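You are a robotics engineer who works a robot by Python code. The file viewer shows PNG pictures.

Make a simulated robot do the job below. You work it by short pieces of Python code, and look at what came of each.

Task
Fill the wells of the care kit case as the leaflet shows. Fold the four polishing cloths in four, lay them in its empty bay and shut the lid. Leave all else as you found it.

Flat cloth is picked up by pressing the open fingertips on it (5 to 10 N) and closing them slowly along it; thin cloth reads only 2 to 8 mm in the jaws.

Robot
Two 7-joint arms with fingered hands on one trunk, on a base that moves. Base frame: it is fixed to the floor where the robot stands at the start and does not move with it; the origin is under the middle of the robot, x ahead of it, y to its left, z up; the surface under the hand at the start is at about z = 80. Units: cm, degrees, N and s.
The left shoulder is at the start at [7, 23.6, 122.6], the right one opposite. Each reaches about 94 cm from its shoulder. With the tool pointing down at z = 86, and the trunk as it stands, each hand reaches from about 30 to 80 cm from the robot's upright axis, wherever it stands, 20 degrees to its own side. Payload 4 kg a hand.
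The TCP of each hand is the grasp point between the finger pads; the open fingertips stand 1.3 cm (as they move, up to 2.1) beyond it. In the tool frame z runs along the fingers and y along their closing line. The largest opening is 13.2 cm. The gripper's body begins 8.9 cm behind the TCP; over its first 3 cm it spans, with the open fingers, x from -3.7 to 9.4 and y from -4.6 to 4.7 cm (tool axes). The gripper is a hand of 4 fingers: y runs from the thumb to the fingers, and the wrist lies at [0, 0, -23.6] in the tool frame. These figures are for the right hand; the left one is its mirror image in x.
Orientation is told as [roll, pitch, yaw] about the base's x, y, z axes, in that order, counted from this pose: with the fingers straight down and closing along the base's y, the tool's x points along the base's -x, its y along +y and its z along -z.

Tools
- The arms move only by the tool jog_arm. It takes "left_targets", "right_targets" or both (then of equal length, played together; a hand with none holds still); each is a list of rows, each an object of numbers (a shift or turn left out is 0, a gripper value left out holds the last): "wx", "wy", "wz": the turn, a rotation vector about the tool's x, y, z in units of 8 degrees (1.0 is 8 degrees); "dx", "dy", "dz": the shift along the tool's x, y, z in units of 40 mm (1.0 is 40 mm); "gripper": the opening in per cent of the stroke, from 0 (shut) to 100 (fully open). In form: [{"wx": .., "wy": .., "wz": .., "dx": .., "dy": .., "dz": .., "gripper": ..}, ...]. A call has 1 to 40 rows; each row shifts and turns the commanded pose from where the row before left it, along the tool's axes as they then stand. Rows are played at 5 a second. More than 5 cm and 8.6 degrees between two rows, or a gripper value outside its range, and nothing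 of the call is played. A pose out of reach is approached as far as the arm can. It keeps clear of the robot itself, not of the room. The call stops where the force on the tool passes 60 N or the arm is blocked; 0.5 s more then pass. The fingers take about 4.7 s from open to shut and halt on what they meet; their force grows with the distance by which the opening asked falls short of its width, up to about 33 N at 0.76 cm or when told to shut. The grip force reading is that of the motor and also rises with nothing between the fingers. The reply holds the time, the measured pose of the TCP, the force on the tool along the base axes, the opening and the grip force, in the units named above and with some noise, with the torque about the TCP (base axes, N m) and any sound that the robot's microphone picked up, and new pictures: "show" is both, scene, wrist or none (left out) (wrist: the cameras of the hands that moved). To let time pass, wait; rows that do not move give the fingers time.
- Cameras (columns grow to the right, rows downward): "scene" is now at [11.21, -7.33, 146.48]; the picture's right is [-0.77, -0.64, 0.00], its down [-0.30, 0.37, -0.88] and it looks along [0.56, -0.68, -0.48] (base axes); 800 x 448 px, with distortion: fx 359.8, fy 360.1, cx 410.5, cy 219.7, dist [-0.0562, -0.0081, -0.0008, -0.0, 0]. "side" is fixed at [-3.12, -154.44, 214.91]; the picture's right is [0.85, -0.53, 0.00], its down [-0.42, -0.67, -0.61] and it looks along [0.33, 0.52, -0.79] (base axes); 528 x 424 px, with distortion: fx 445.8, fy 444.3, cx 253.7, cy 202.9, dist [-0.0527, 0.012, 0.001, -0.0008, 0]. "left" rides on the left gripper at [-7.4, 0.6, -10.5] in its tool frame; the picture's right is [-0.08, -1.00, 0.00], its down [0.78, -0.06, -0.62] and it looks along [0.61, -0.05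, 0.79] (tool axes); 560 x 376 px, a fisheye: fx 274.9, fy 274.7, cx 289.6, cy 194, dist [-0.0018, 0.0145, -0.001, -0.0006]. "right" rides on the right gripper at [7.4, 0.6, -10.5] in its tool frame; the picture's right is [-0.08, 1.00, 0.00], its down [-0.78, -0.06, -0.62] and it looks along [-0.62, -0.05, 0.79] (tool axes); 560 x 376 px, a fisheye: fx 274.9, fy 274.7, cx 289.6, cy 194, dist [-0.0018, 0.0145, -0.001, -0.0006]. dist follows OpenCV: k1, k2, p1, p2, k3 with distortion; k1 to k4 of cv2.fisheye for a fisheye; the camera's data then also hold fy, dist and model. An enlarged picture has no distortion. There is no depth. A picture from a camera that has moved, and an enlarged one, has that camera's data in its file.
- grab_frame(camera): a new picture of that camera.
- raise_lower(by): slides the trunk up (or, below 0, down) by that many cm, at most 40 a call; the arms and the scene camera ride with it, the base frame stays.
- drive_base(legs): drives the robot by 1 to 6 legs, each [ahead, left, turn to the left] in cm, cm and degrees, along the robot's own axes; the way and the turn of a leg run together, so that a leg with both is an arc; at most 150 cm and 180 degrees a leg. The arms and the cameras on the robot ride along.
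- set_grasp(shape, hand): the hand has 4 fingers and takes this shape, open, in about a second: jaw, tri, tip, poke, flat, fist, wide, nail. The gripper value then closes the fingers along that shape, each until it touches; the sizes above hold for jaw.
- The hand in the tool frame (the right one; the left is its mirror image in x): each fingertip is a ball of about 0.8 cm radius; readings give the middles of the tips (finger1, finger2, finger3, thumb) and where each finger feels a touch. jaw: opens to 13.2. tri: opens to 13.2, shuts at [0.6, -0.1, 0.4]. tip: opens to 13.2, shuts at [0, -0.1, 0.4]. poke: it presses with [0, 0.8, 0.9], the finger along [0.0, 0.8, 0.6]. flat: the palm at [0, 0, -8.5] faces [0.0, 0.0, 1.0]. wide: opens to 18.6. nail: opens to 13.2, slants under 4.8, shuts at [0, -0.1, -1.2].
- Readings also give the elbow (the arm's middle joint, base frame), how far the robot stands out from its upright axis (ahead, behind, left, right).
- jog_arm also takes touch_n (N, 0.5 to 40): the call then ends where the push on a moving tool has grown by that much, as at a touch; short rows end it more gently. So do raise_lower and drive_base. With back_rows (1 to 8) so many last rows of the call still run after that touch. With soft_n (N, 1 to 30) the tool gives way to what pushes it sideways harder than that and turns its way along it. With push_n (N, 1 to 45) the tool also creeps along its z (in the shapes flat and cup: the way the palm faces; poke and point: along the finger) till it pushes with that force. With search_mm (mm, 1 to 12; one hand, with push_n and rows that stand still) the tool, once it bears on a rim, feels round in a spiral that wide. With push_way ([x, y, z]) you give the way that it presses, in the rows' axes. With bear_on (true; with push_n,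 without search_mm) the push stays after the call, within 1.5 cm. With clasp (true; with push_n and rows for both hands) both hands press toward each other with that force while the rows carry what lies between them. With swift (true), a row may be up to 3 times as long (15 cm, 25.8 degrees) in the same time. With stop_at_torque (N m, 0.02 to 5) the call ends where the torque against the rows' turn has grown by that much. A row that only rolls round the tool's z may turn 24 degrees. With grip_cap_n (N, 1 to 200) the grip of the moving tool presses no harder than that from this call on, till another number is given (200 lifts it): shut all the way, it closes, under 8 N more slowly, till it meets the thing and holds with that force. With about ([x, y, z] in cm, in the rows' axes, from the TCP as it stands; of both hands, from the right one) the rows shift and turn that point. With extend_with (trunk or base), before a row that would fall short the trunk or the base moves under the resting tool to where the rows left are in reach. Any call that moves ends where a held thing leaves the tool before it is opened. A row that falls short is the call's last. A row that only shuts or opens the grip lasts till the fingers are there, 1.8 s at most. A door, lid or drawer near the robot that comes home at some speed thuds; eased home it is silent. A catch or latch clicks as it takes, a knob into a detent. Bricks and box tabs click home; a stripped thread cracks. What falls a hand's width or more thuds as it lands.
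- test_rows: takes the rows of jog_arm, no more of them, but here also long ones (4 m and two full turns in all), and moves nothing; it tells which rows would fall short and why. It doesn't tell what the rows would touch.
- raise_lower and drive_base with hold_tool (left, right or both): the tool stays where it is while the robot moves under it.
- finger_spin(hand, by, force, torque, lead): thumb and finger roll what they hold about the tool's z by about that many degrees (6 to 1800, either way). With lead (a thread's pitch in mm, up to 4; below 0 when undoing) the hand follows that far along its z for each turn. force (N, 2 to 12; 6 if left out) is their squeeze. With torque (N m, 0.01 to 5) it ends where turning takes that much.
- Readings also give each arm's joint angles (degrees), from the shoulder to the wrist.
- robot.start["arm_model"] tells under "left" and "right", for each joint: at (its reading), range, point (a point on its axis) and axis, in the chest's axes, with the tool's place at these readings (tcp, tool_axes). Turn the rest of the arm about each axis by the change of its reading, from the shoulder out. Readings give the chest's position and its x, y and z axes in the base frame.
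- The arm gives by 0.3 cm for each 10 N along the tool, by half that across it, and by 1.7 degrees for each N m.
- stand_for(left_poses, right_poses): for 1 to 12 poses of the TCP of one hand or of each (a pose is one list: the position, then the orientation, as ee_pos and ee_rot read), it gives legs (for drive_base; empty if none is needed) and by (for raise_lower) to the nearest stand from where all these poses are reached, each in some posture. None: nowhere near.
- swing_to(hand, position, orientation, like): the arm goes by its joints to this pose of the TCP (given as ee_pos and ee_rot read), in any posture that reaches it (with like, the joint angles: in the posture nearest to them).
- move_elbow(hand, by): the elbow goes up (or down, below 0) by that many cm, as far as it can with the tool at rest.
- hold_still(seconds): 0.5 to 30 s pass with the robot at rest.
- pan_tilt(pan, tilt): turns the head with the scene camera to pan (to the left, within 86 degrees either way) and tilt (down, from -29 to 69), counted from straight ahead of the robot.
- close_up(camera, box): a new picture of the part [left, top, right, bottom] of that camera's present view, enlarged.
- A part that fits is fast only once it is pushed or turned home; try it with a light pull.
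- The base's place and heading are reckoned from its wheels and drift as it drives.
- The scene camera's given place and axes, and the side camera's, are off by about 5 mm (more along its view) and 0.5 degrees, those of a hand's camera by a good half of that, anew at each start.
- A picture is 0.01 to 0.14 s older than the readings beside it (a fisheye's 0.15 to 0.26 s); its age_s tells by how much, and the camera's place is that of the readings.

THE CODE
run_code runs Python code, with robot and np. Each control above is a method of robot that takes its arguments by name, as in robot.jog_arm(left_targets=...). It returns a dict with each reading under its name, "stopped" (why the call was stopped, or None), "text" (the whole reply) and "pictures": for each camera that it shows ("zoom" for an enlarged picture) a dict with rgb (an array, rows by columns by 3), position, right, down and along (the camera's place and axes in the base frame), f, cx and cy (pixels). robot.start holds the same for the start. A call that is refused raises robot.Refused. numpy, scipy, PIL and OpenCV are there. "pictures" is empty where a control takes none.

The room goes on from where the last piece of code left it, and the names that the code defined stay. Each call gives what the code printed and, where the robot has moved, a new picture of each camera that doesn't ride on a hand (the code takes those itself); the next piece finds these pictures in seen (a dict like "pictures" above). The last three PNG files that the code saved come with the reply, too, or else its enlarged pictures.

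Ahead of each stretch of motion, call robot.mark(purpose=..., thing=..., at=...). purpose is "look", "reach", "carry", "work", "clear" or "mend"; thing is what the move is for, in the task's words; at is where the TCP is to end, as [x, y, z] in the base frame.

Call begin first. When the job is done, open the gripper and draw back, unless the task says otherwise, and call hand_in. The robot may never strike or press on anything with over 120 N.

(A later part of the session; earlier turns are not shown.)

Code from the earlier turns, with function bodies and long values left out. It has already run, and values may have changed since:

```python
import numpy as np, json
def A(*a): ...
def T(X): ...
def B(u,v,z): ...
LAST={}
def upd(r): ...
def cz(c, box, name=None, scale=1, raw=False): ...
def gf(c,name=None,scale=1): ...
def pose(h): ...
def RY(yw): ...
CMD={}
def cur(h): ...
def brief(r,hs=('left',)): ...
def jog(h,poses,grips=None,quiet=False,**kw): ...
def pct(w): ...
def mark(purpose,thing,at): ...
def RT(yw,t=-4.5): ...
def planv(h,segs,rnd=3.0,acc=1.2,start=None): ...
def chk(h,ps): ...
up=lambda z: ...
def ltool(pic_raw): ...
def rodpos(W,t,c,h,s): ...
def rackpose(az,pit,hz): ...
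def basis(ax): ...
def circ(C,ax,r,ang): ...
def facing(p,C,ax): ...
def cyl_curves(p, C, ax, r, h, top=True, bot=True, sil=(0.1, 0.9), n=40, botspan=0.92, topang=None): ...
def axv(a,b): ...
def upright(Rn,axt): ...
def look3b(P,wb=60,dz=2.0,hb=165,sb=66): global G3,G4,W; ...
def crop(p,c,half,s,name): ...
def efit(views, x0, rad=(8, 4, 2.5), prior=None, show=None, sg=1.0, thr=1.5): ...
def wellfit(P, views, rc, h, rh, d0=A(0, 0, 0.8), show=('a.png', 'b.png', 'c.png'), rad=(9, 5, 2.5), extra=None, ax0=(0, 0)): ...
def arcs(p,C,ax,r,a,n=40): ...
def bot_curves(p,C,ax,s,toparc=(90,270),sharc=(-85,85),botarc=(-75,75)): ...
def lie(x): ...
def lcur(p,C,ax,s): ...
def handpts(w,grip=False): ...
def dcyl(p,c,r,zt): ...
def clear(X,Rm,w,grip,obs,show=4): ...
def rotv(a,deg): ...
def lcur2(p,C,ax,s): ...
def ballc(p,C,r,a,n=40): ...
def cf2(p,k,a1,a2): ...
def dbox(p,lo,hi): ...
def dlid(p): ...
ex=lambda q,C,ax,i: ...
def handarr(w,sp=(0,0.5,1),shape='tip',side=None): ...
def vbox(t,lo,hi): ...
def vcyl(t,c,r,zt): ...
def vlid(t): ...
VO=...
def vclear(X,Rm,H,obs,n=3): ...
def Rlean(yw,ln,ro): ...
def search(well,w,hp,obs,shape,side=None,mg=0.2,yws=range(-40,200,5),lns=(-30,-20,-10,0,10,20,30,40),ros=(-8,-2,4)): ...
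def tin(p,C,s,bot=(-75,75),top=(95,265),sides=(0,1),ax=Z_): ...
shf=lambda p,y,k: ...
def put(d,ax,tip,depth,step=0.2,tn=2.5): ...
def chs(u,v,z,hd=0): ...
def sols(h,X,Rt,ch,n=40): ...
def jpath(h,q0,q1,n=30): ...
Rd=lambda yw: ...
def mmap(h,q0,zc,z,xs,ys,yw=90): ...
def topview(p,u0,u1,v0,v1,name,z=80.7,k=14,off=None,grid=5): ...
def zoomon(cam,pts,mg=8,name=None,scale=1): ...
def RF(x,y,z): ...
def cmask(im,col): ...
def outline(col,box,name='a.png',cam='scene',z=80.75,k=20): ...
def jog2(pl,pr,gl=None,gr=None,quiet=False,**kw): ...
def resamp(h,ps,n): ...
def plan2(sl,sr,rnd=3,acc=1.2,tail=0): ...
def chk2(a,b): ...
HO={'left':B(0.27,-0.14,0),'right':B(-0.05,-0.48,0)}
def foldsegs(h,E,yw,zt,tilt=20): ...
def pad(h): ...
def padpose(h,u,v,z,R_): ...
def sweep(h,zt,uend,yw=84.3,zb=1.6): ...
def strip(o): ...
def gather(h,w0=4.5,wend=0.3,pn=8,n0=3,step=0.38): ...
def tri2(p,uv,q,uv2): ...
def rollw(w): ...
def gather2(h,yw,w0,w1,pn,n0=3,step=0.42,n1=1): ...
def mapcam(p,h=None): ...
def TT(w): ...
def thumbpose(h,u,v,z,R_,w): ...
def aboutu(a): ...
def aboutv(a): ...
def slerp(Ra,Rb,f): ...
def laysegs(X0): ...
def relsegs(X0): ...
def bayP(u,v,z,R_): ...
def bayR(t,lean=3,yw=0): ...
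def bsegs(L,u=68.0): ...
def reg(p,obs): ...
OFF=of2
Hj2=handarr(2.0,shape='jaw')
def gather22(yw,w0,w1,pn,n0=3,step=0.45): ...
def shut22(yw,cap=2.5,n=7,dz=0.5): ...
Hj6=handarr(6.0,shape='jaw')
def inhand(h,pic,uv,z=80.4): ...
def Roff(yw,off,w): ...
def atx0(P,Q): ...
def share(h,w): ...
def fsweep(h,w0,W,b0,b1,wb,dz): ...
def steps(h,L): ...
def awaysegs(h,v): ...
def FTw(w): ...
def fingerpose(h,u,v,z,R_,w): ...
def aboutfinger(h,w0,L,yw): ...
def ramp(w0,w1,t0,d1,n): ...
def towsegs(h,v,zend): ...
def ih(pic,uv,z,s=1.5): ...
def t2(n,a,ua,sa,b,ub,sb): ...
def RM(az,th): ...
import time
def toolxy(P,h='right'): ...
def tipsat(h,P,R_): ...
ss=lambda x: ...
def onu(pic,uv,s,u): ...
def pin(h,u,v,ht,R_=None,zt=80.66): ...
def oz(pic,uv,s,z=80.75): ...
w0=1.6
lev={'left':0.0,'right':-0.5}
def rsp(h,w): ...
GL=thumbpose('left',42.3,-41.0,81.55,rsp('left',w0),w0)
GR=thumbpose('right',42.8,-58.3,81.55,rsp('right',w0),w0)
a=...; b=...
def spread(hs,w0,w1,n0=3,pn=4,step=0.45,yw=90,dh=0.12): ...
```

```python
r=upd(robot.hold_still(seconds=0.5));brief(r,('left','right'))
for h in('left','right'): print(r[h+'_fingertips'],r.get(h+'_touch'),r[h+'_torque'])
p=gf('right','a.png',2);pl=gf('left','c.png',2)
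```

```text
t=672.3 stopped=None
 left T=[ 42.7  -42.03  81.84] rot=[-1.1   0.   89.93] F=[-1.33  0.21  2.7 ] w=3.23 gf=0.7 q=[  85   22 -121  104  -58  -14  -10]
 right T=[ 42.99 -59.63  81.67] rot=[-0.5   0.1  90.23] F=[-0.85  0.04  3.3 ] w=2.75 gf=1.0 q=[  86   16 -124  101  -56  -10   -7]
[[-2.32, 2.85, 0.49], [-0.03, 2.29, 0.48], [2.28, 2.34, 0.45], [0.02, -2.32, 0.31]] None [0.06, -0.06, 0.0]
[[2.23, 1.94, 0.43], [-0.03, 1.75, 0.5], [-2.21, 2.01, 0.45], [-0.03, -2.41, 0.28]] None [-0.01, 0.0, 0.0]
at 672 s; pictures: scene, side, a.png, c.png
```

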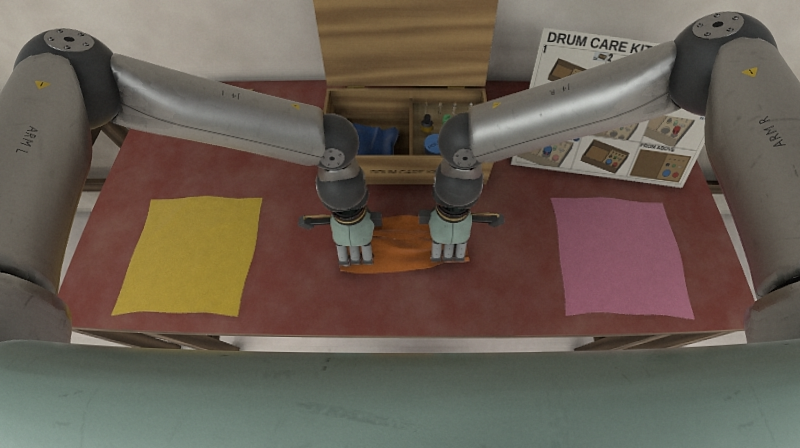

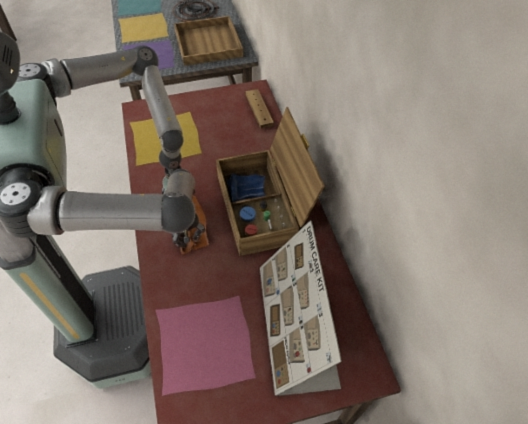

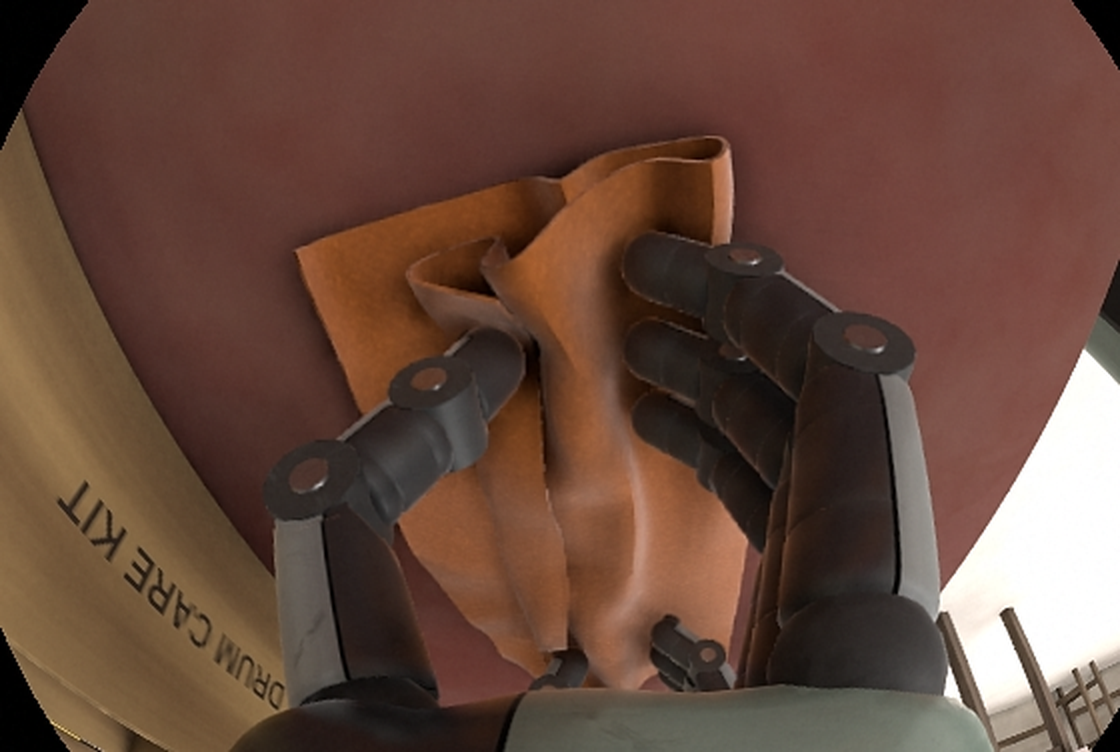

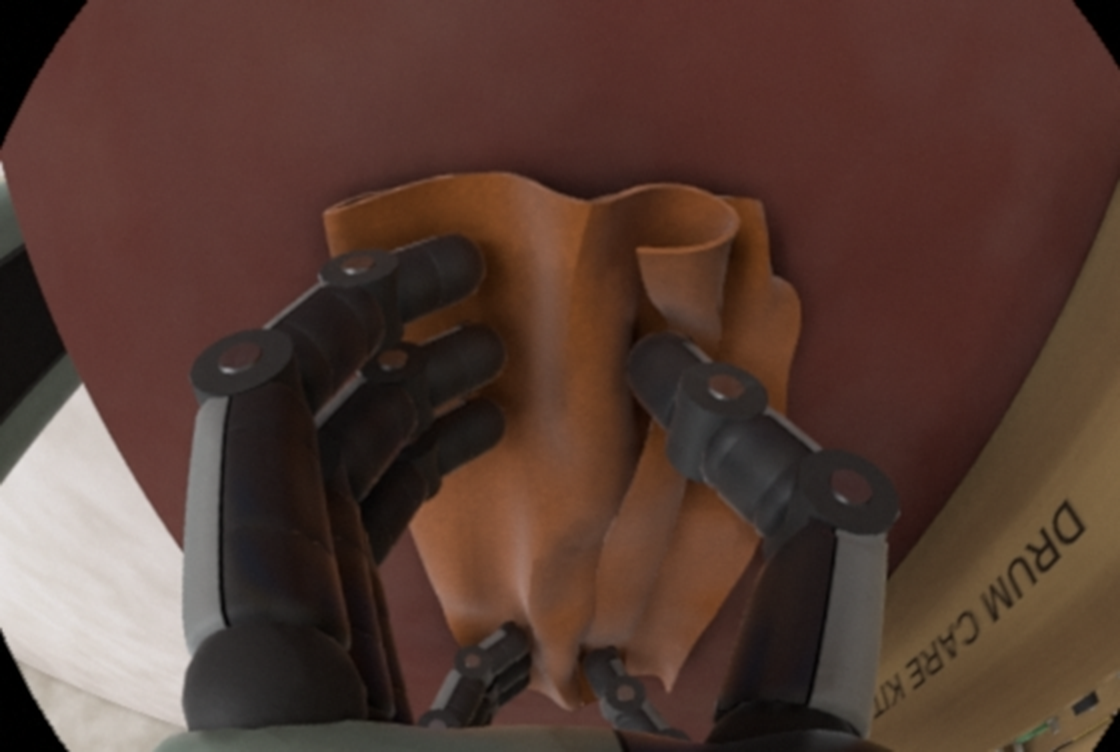

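```python
CMD.clear();o={};gs={}
for h,w0,t0 in(('left',3.0,1.1),('right',2.5,0.5)):
    W=[w0+0.5*(i+1) for i in range(10)];dh=[0.05,0.08,0.12,0.18,0.26,0.38,0.55,0.8,1.2,1.7]
    L=[(w,t0+np.degrees(np.arcsin(d/(w+1.75))),0,0.05) for w,d in zip(W,dh)]
    o[h]=aboutfinger(h,w0,L,90);o[h]+=[o[h][-1]];gs[h]=[pct(w) for w in W]+[None]
print(chk2(o['left'],o['right']))
mark('work','orange polishing cloth',o['left'][-1][0])
r=jog2(o['left'],o['right'],gs['left'],gs['right'])
time.sleep(0.8)
p=gf('right','a.png',2);pl=gf('left','c.png',2)
p1=zoomon('scene',[B(32,-33,80.7),B(32,-67,80.7),B(54,-33,80.7),B(54,-67,80.7)],name='b.png',scale=1.2)
```

```text
True
t=675.6 stopped=None
 left T=[ 45.09 -42.03  82.66] rot=[-10.8   -0.1   90.03] F=[-0.1  -0.03  1.4 ] w=7.87 gf=0.0 q=[  85   23 -122  108  -57  -25   -8]
 right T=[ 45.35 -59.67  82.5 ] rot=[-10.6   -0.2   89.83] F=[0.46 1.51 4.5 ] w=7.36 gf=0.1 q=[  87   16 -124  105  -55  -22   -4]
 left joints allow a turn about the tool's z of: [170.0, -190.0]
 right joints allow a turn about the tool's z of: [190.0, -180.0]
at 676 s; pictures: scene, side, a.png, c.png, b.png
```

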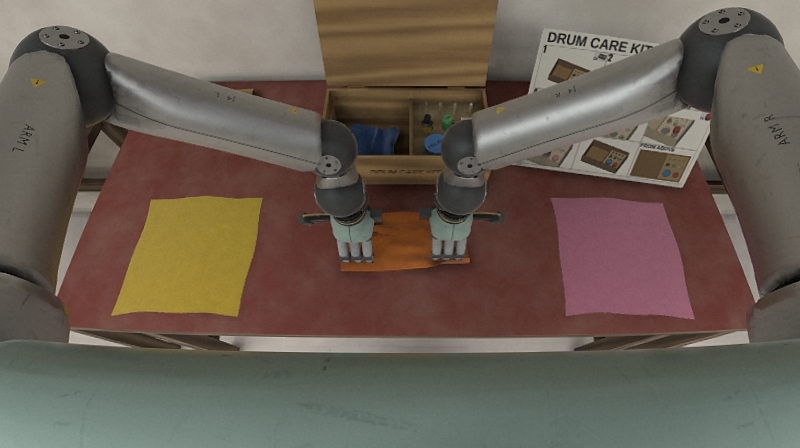

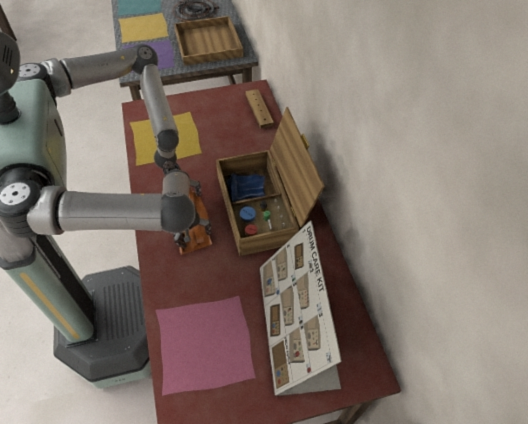

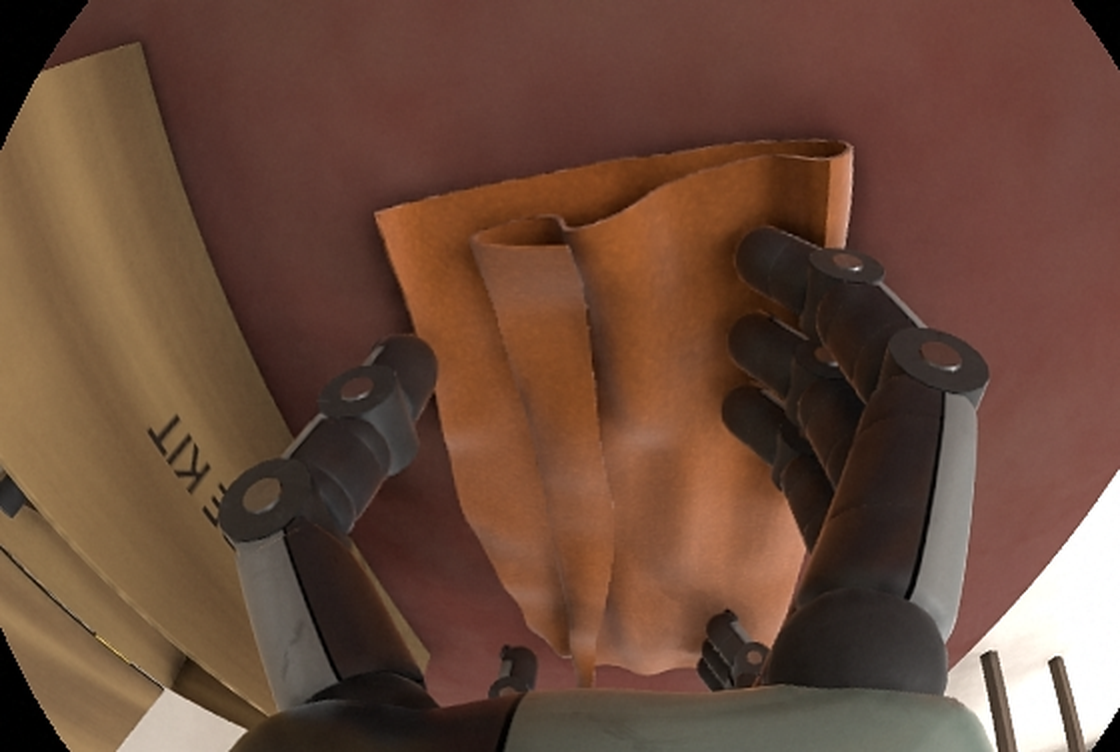

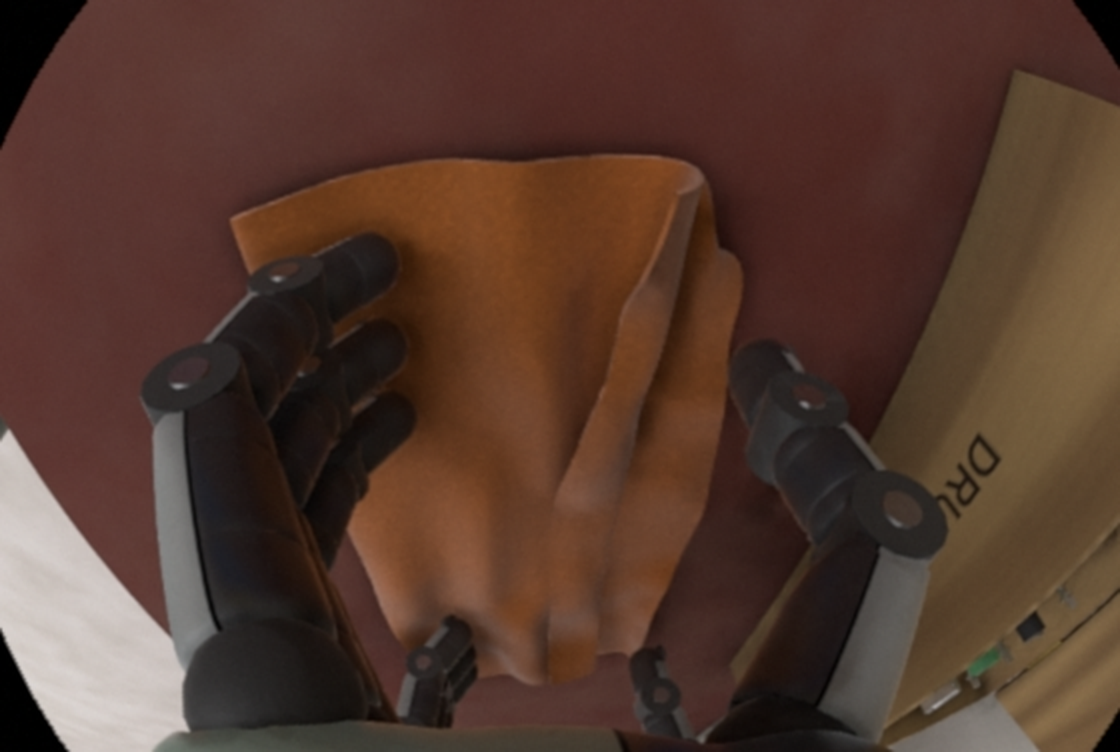

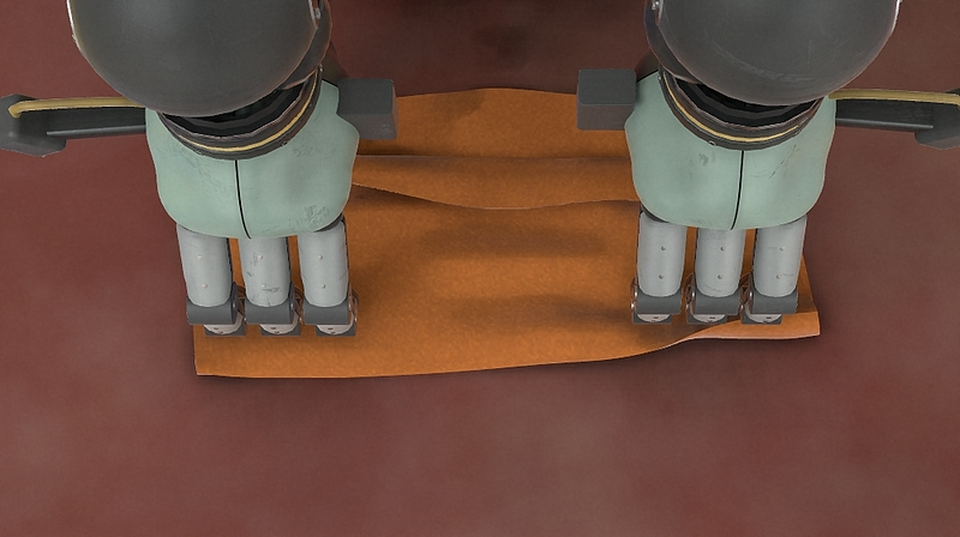

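```python
pz=cz('right',[190,80,350,240],'a.png',1.5)
plz=cz('left',[230,65,390,225],'b.png',1.5)
p2=zoomon('side',[B(36,-54,80.7),B(36,-66,80.7),B(53,-54,80.7),B(53,-66,80.7)],name='c.png',scale=1.5)
S=mapcam(p1);L_=mapcam(pl,'left');Rr=mapcam(p,'right')
print('fold',[oz(S,uv,1.2,81.2).tolist() for uv in((197,374),(330,378),(480,370),(640,355),(700,338),(820,335))])
print('hem edge',[oz(S,uv,1.2,81.5).tolist() for uv in((355,186),(420,200),(490,208),(560,205),(640,200))])
print('apex',[oz(S,uv,1.2,81.4).tolist() for uv in((358,155),(480,156),(630,157))])
print('far',[oz(S,uv,1.2).tolist() for uv in((400,96),(490,88),(575,94))])
print('R corner',oz(Rr,(568,246),2,81.6),'apex',oz(Rr,(471,240),2,81.3),'FR',oz(Rr,(375,213),2),'edge',oz(Rr,(595,380),2,81.6))
print('L corner',oz(L_,(681,192),2,82.5),'apex',oz(L_,(702,180),2,81.5),'edge',oz(L_,(620,318),2,82.2),oz(L_,(600,400),2,82))
for h in('left','right'):print(T(pose(h)[0]-OFF-HO[h]+up(.35)))
```

```text
fold [[37.22, -37.08, 81.2], [37.03, -42.74, 81.2], [37.37, -49.09, 81.2], [38.03, -55.92, 81.2], [38.8, -58.51, 81.2], [38.93, -63.67, 81.2]]
hem edge [[45.94, -43.41, 81.5], [45.24, -46.33, 81.5], [44.84, -49.45, 81.5], [44.98, -52.56, 81.5], [45.22, -56.12, 81.5]]
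apex [[47.54, -43.46, 81.4], [47.48, -48.97, 81.4], [47.41, -55.74, 81.4]]
far [[50.94, -45.2, 80.75], [51.36, -49.37, 80.75], [51.03, -53.32, 80.75]]
R corner [ 45.7 -61.   81.6] apex [ 48.27 -61.12  81.3 ] FR [ 51.23 -61.9   80.75] edge [ 45.36 -56.99  81.6 ]
L corner [ 47.12 -36.74  82.5 ] apex [ 48.03 -36.72  81.5 ] edge [ 46.24 -40.11  82.2 ] [ 46.08 -42.85  82.  ]
[ 44.84 -41.04  83.01]
[ 45.42 -58.34  82.85]
at 676 s; pictures: a.png, b.png, c.png
```

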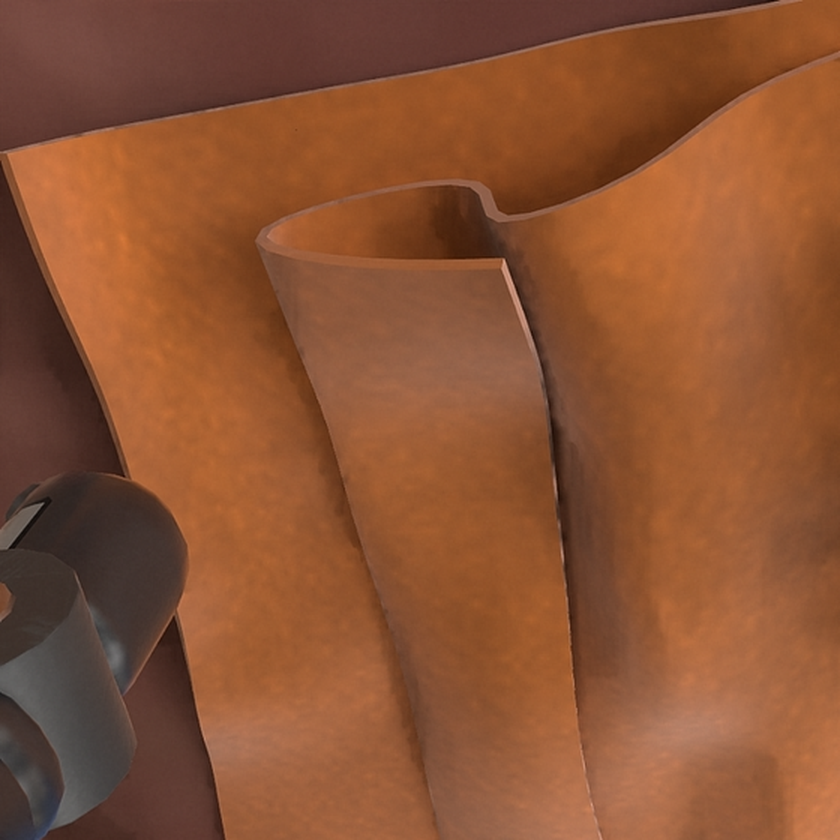

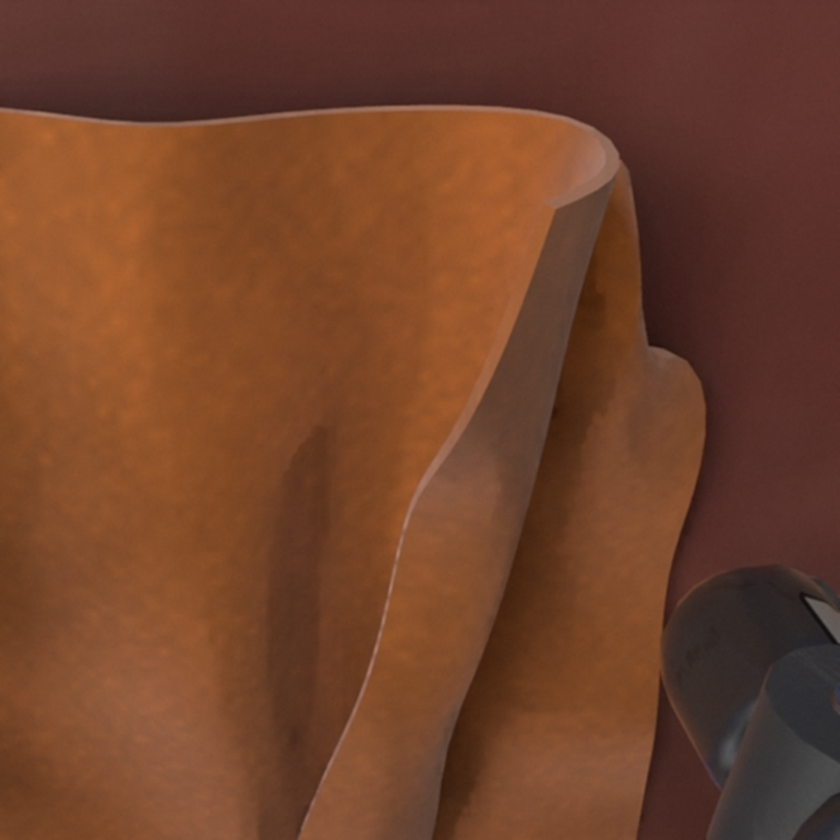

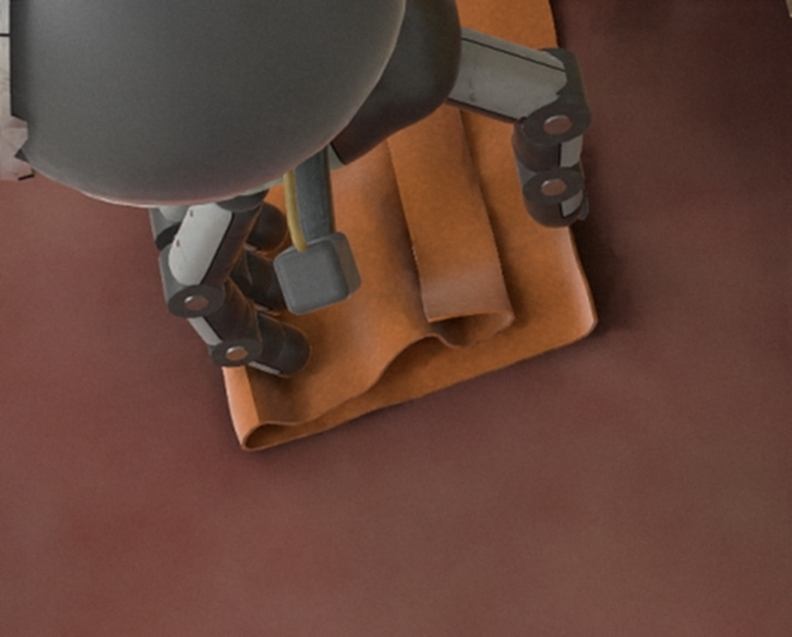

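```python
print(list(VO.keys()))
def fpath(h,L,v,n=None,yw=90,sp=0.7):
    # L: (u,height of ball centre,roll,w); returns poses and grips
    X,Rm=pose(h);w0=LAST[h+'_width'];F=T(X+Rm@FTw(w0)-OFF-HO[h]);t0=-LAST[h+'_ee_rot'][0]
    P=np.array([[F[0],F[2]-80.3,t0,w0,F[1]]]+[list(l)+[v] for l in L]);s=np.r_[0,np.cumsum(np.maximum(np.hypot(np.diff(P[:,0]),np.diff(P[:,1])),np.abs(np.diff(P[:,2]))*0.2))]
    n=n or int(np.ceil(s[-1]/sp));q=np.linspace(0,s[-1],n+1)[1:];Q=np.array([np.interp(q,s,P[:,i]) for i in range(5)]).T
    return [(fingerpose(h,u,vv,80.3+z,RT(yw,t),w),RT(yw,t)) for u,z,t,w,vv in Q],[pct(w) for w in Q[:,3]],P[0]
ps,g,s0=fpath('right',[(41.3,1.5,13,7.0),(43.3,1.2,18,6.0),(45.1,1.15,20,5.0),(46.4,1.85,22,4.2),(48.0,2.05,22,3.4),(50.0,1.45,22,2.5)],-57.2,sp=0.65)
print(s0,len(ps),chk('right',ps))
def mir(H): return (H[0]*A(-1,1,1),)+tuple(H[1:])
for (X,R_),gg in list(zip(ps,g))[-8::2]+[(ps[-1],g[-1])]:
    print(round(gg*.132,1),vclear(X-OFF-HO['right']+up(.35),R_,mir(Hj6 if gg>27 else Hj2),VO,2))
```

```text
['plate', 'div', 'front', 'back', 'right', 'left', 'lid', 'wax', 'key', 'bottle', 'rods']
[ 41.11   0.88  10.6    7.36 -58.33] 15 True
4.6 [(5.51, 'tPIP', 'front'), (5.72, 'tnail', 'plate')]
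4.0 [(4.68, 'tnail', 'front'), (4.88, 'tnail', 'plate')]
3.3 [(4.59, 'tPIP', 'front'), (5.47, 'tl2', 'plate')]
2.8 [(3.61, 'tPIP', 'front'), (4.42, 'tl2', 'plate')]
2.5 [(3.13, 'tPIP', 'front'), (3.89, 'tl2', 'plate')]
at 676 s; pictures: scene, side
```

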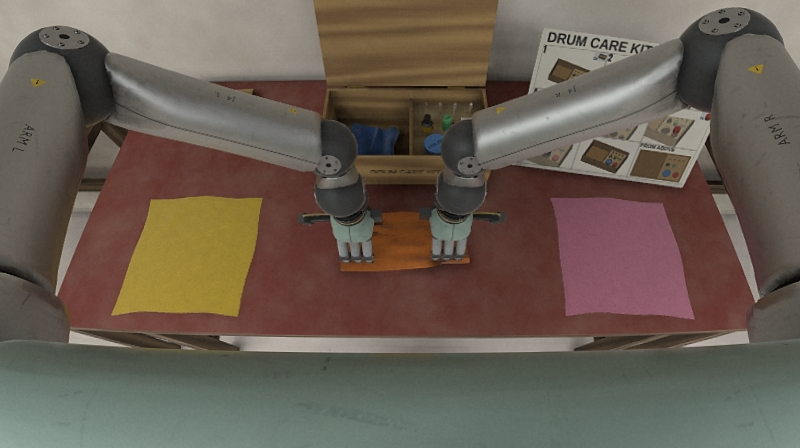

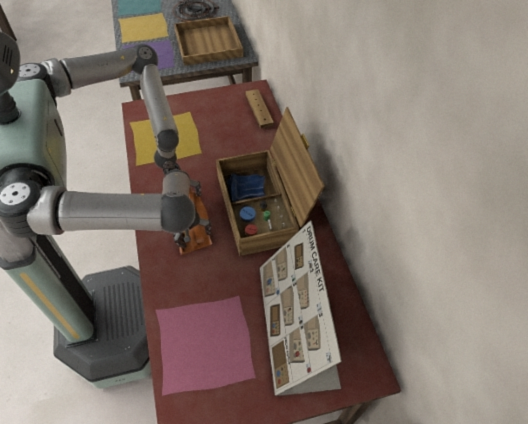

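```python
mark('work','orange polishing cloth',ps[-1][0])
r=jog('right',ps[:8],g[:8])
X,Rm=pose('right');print(T(X+Rm@FTw(r['right_width'])-OFF-HO['right']))
p=gf('right','a.png',2)
p2=zoomon('side',[B(36,-54,80.7),B(36,-66,80.7),B(53,-54,80.7),B(53,-66,80.7)],name='c.png',scale=1.5)
```

```text
t=677.7 stopped=None
 right T=[ 48.42 -58.6   83.18] rot=[-20.7    0.    89.83] F=[-0.21  0.67  0.4 ] w=4.35 gf=0.1 q=[  87   14 -126  105  -55  -32   -2]
 right joints allow a turn about the tool's z of: [200.0, -180.0]
[ 45.89 -57.26  81.66]
at 678 s; pictures: scene, side, a.png, c.png
```

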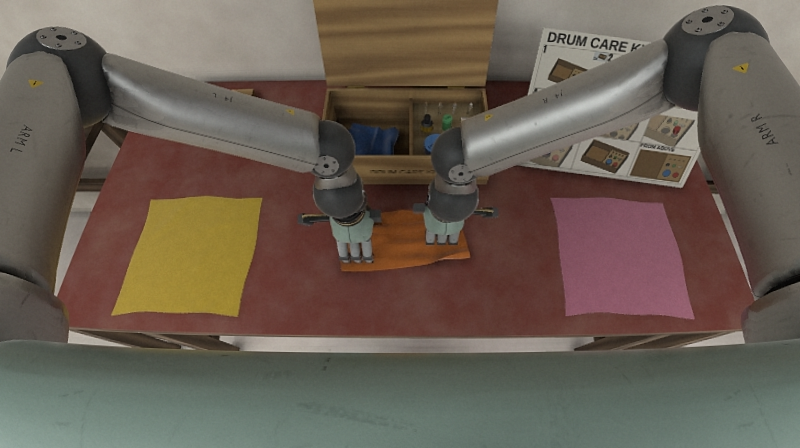

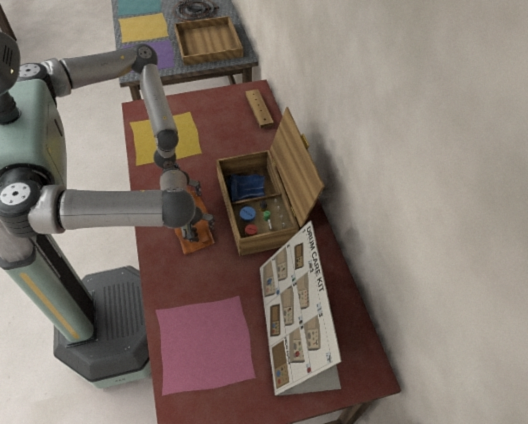

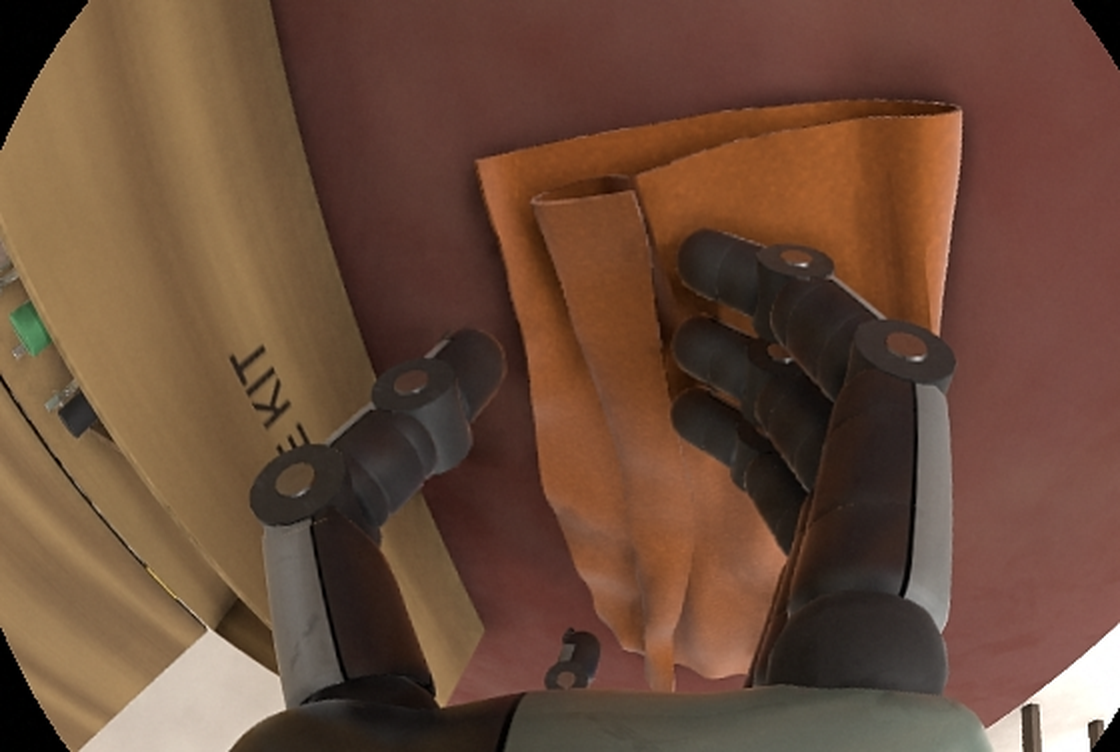

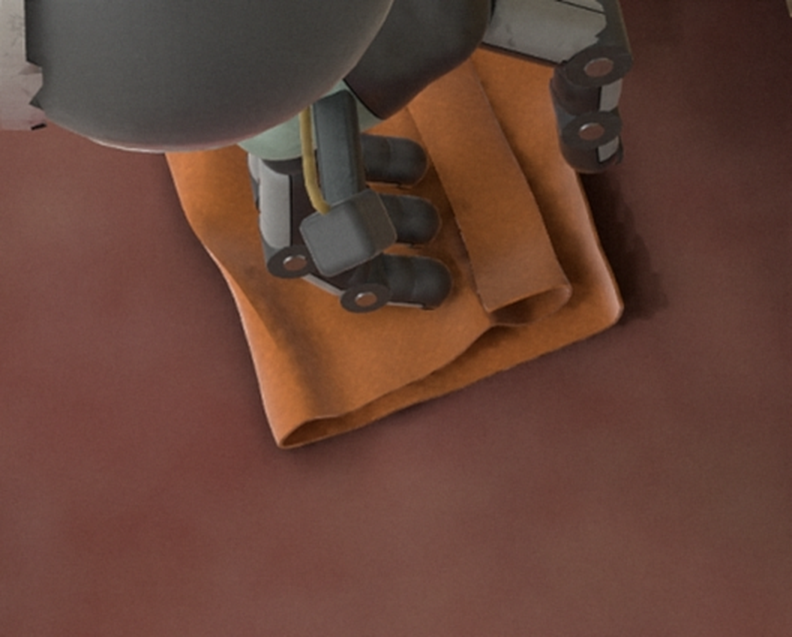

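```python
psl,gl,s0=fpath('left',[(40.9,1.7,13,7.4),(44.2,1.35,19,5.6),(45.7,1.3,20,5.0),(47.0,1.8,22,4.2),(48.3,1.9,22,3.4),(49.7,1.5,22,2.6)],-42.0,sp=0.7)
XR,RR=cur('right');n=len(psl)
psr=[(XR-up(min(0.42,0.15*(i+1))),RR) for i in range(n)]
print(s0,n,chk2(psl,psr))
mark('work','orange polishing cloth',psl[-1][0])
r=jog2(psl,psr,gl,[None]*n)
time.sleep(0.5)
p=gf('right','a.png',2);pl=gf('left','c.png',2)
p1=zoomon('scene',[B(34,-33,80.7),B(34,-67,80.7),B(56,-33,80.7),B(56,-67,80.7)],name='b.png',scale=1.2)
```

```text
[ 40.24   0.96  11.1    7.97 -41.06] 15 True
t=681.3 stopped=None
 left T=[ 51.73 -42.93  82.9 ] rot=[-21.9    0.1   90.03] F=[-0.63  0.01  0.4 ] w=2.69 gf=0.0 q=[  86   21 -124  103  -52  -33  -12]
 right T=[ 48.43 -58.62  82.79] rot=[-20.6    0.    89.83] F=[0.42 0.66 1.7 ] w=4.64 gf=0.1 q=[  87   14 -126  104  -54  -32   -2]
 left joints allow a turn about the tool's z of: [170.0, -360.0]
 right joints allow a turn about the tool's z of: [200.0, -180.0]
at 682 s; pictures: scene, side, a.png, c.png, b.png
```

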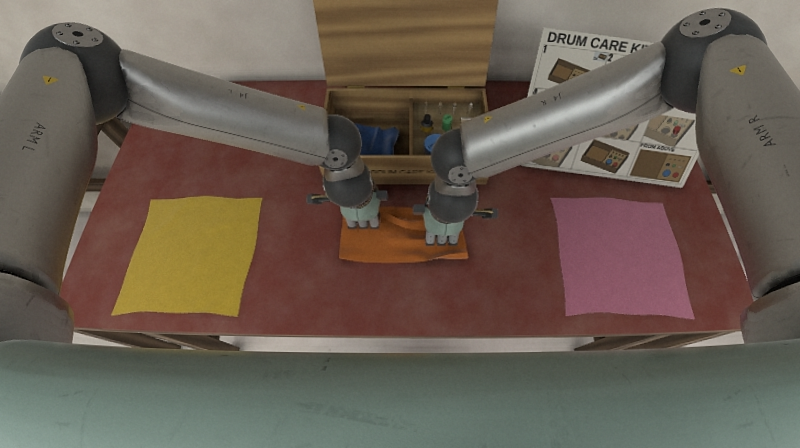

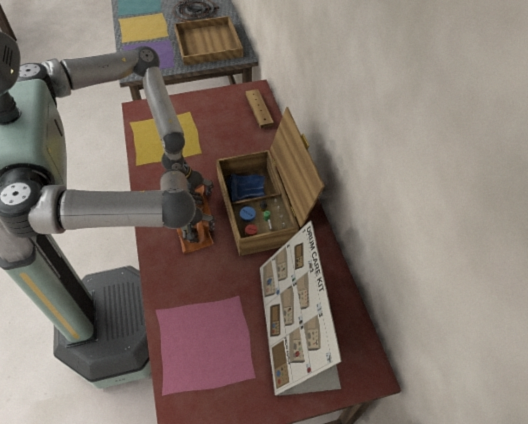

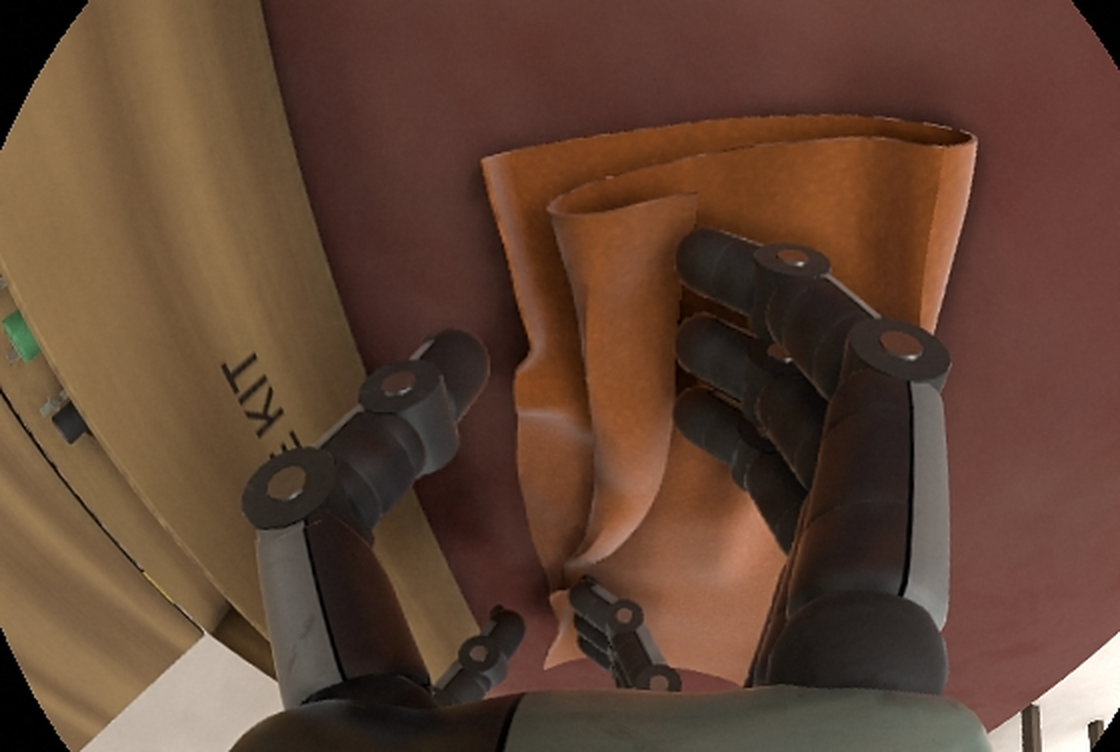

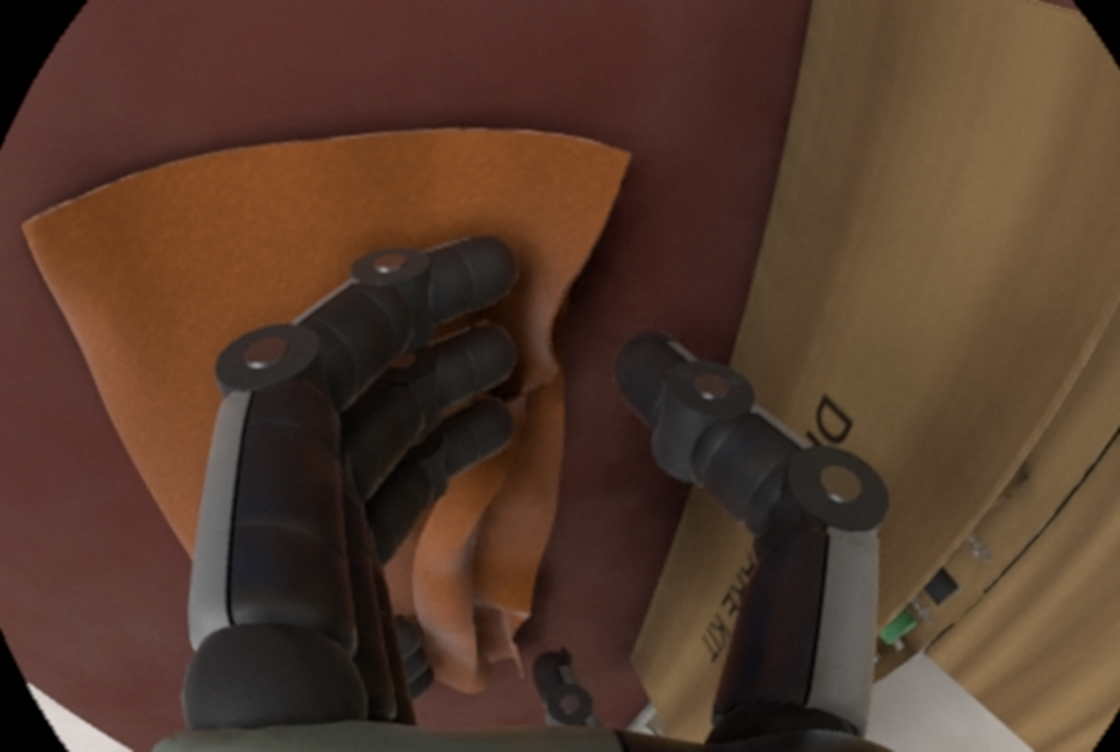

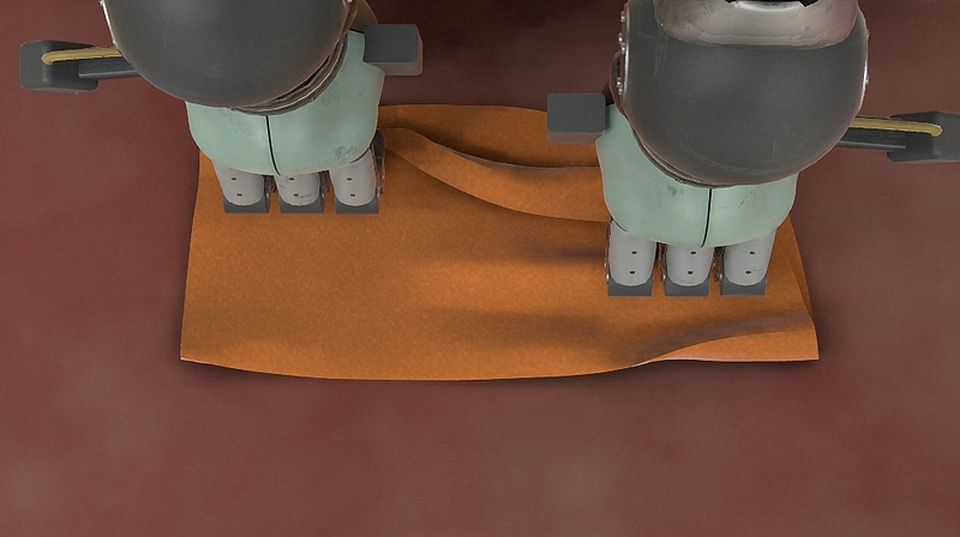

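```python
pz=cz('right',[240,80,400,240],'a.png',1.5)
p2=zoomon('side',[B(40,-42,80.7),B(40,-64,80.7),B(54,-42,80.7),B(54,-64,80.7)],name='c.png',scale=1.5)
pz2=cz('right',[250,210,370,340],'b.png',1.5)
```

```text
at 682 s; pictures: a.png, c.png, b.png
```

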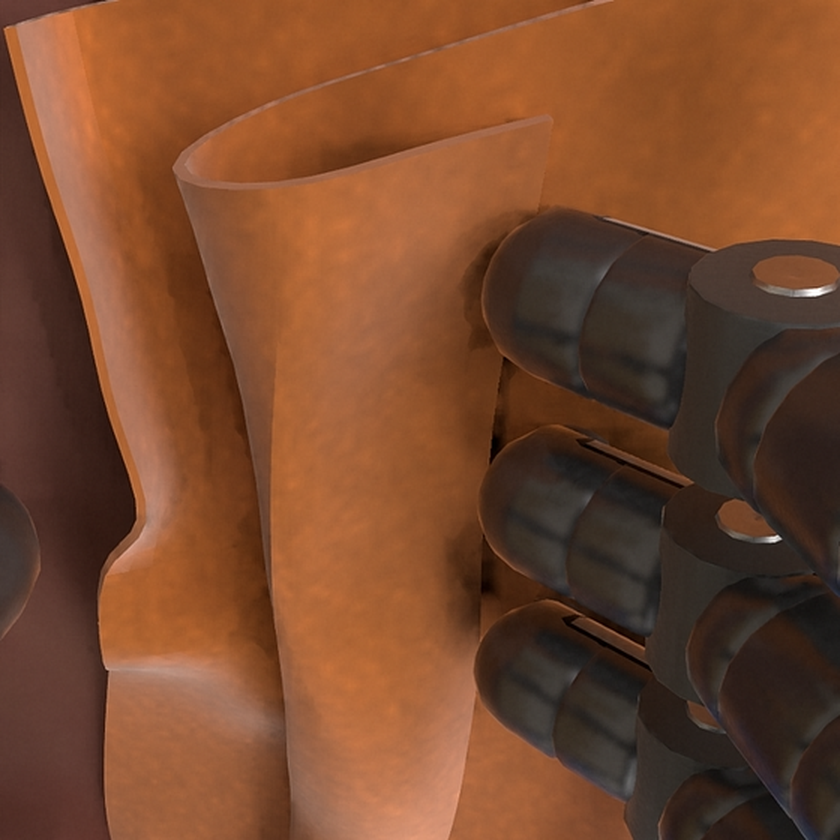

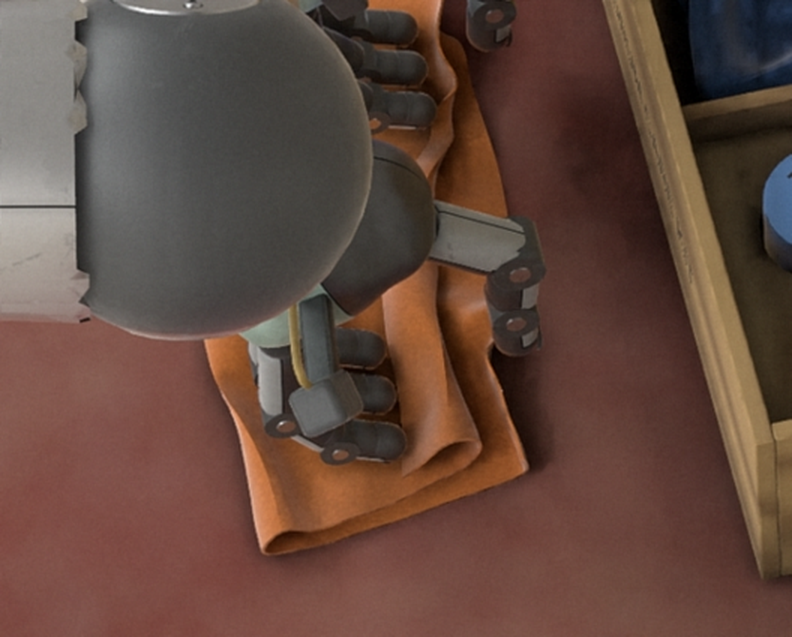

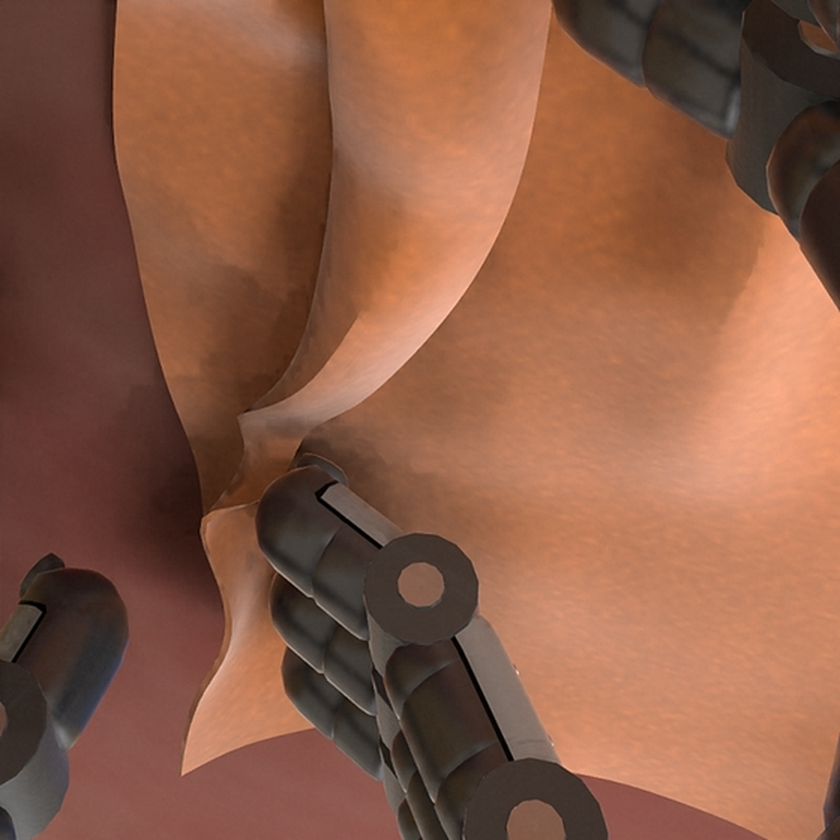

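```python
S=mapcam(p1);Rr=mapcam(p,'right');L_=mapcam(pl,'left')
print('hem edge',[oz(S,uv,1.2,z).tolist() for uv,z in(((400,157),82.4),((440,182),82),((500,207),81.6),((560,217),81.3),((610,221),81.2))])
print('apex',[oz(S,uv,1.2,81.5).tolist() for uv in((400,128),(435,140),(470,155),(540,167),(600,167))])
print('R apex',[oz(Rr,uv,2,81.5).tolist() for uv in((549,208),(588,320),(594,440),(590,510))],'corner',oz(Rr,(697,193),2,81),'FR',oz(Rr,(482,160),2,81))
print('fold',[oz(S,uv,1.2,81.2).tolist() for uv in((181,358),(330,378),(480,380),(620,370),(700,360),(818,359))],'far',oz(S,(480,105),1.2),'NL',oz(L_,(631,155),2,80.9))
X,Rm=pose('left');print([T(X+Rm@A(*t)-OFF-HO['left']).round(2).tolist() for t in LAST['left_fingertips']])
```

```text
hem edge [[48.93, -45.5, 82.4], [47.89, -47.27, 82.0], [46.85, -49.91, 81.6], [46.5, -52.55, 81.3], [46.35, -54.75, 81.2]]
apex [[50.9, -45.37, 81.5], [50.27, -46.97, 81.5], [49.51, -48.55, 81.5], [48.89, -51.68, 81.5], [48.89, -54.35, 81.5]]
R apex [[49.56, -60.73, 81.5], [48.84, -57.62, 81.5], [49.02, -53.21, 81.5], [49.46, -49.57, 81.5]] corner [ 46.07 -61.1   81.  ] FR [ 51.51 -61.86  81.  ]
fold [[39.93, -36.45, 81.2], [39.01, -42.8, 81.2], [38.91, -49.12, 81.2], [39.35, -55.02, 81.2], [39.8, -58.41, 81.2], [39.83, -63.41, 81.2]] far [ 52.52 -48.94  80.75] NL [ 53.76 -37.44  80.9 ]
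[[49.68, -39.54, 81.68], [49.81, -41.97, 81.74], [49.72, -44.28, 81.8], [53.31, -41.96, 83.4]]
at 682 s; pictures: none, as the robot has not moved
```

```python
w=3.2
def fp(h,u,v,z,yw,t,w): R_=RT(yw,t);return fingerpose(h,u,v,80.3+z,R_,w),R_
segs=[(*fp('left',49.6,-45.5,1.3,80,24,w),1.0),(*fp('left',49.3,-50,1.25,77,25,w),1.0),(*fp('left',49.3,-55,1.25,77,25,w),1.0),(*fp('left',49.8,-59.5,1.25,77,25,w),1.0)]
a=[cur('left')]*5+planv('left',segs,rnd=2,acc=0.5)
XR,RR=cur('right');PK=RF(40,-26,97)
b=planv('right',[(XR+up(4),RR,1.6),(XR+B(-3,-10,10),RT(90,8),2.6),(PK,RY(90),2.6)],rnd=3,acc=1.0)
n=max(len(a),len(b));a+=[a[-1]]*(n-len(a));b+=[b[-1]]*(n-len(b))
print(n,chk2(a,b))
print([vclear(X-OFF-HO['left']+up(.35),R_,Hj2,VO,1) for X,R_ in a[8::4]])
```

```text
27 True
[[(3.37, 'tPIP', 'front')], [(3.5, 'tPIP', 'front')], [(3.77, 'tPIP', 'front')], [(3.76, 'tPIP', 'front')], [(3.42, 'tPIP', 'front')]]
at 682 s; pictures: scene, side
```

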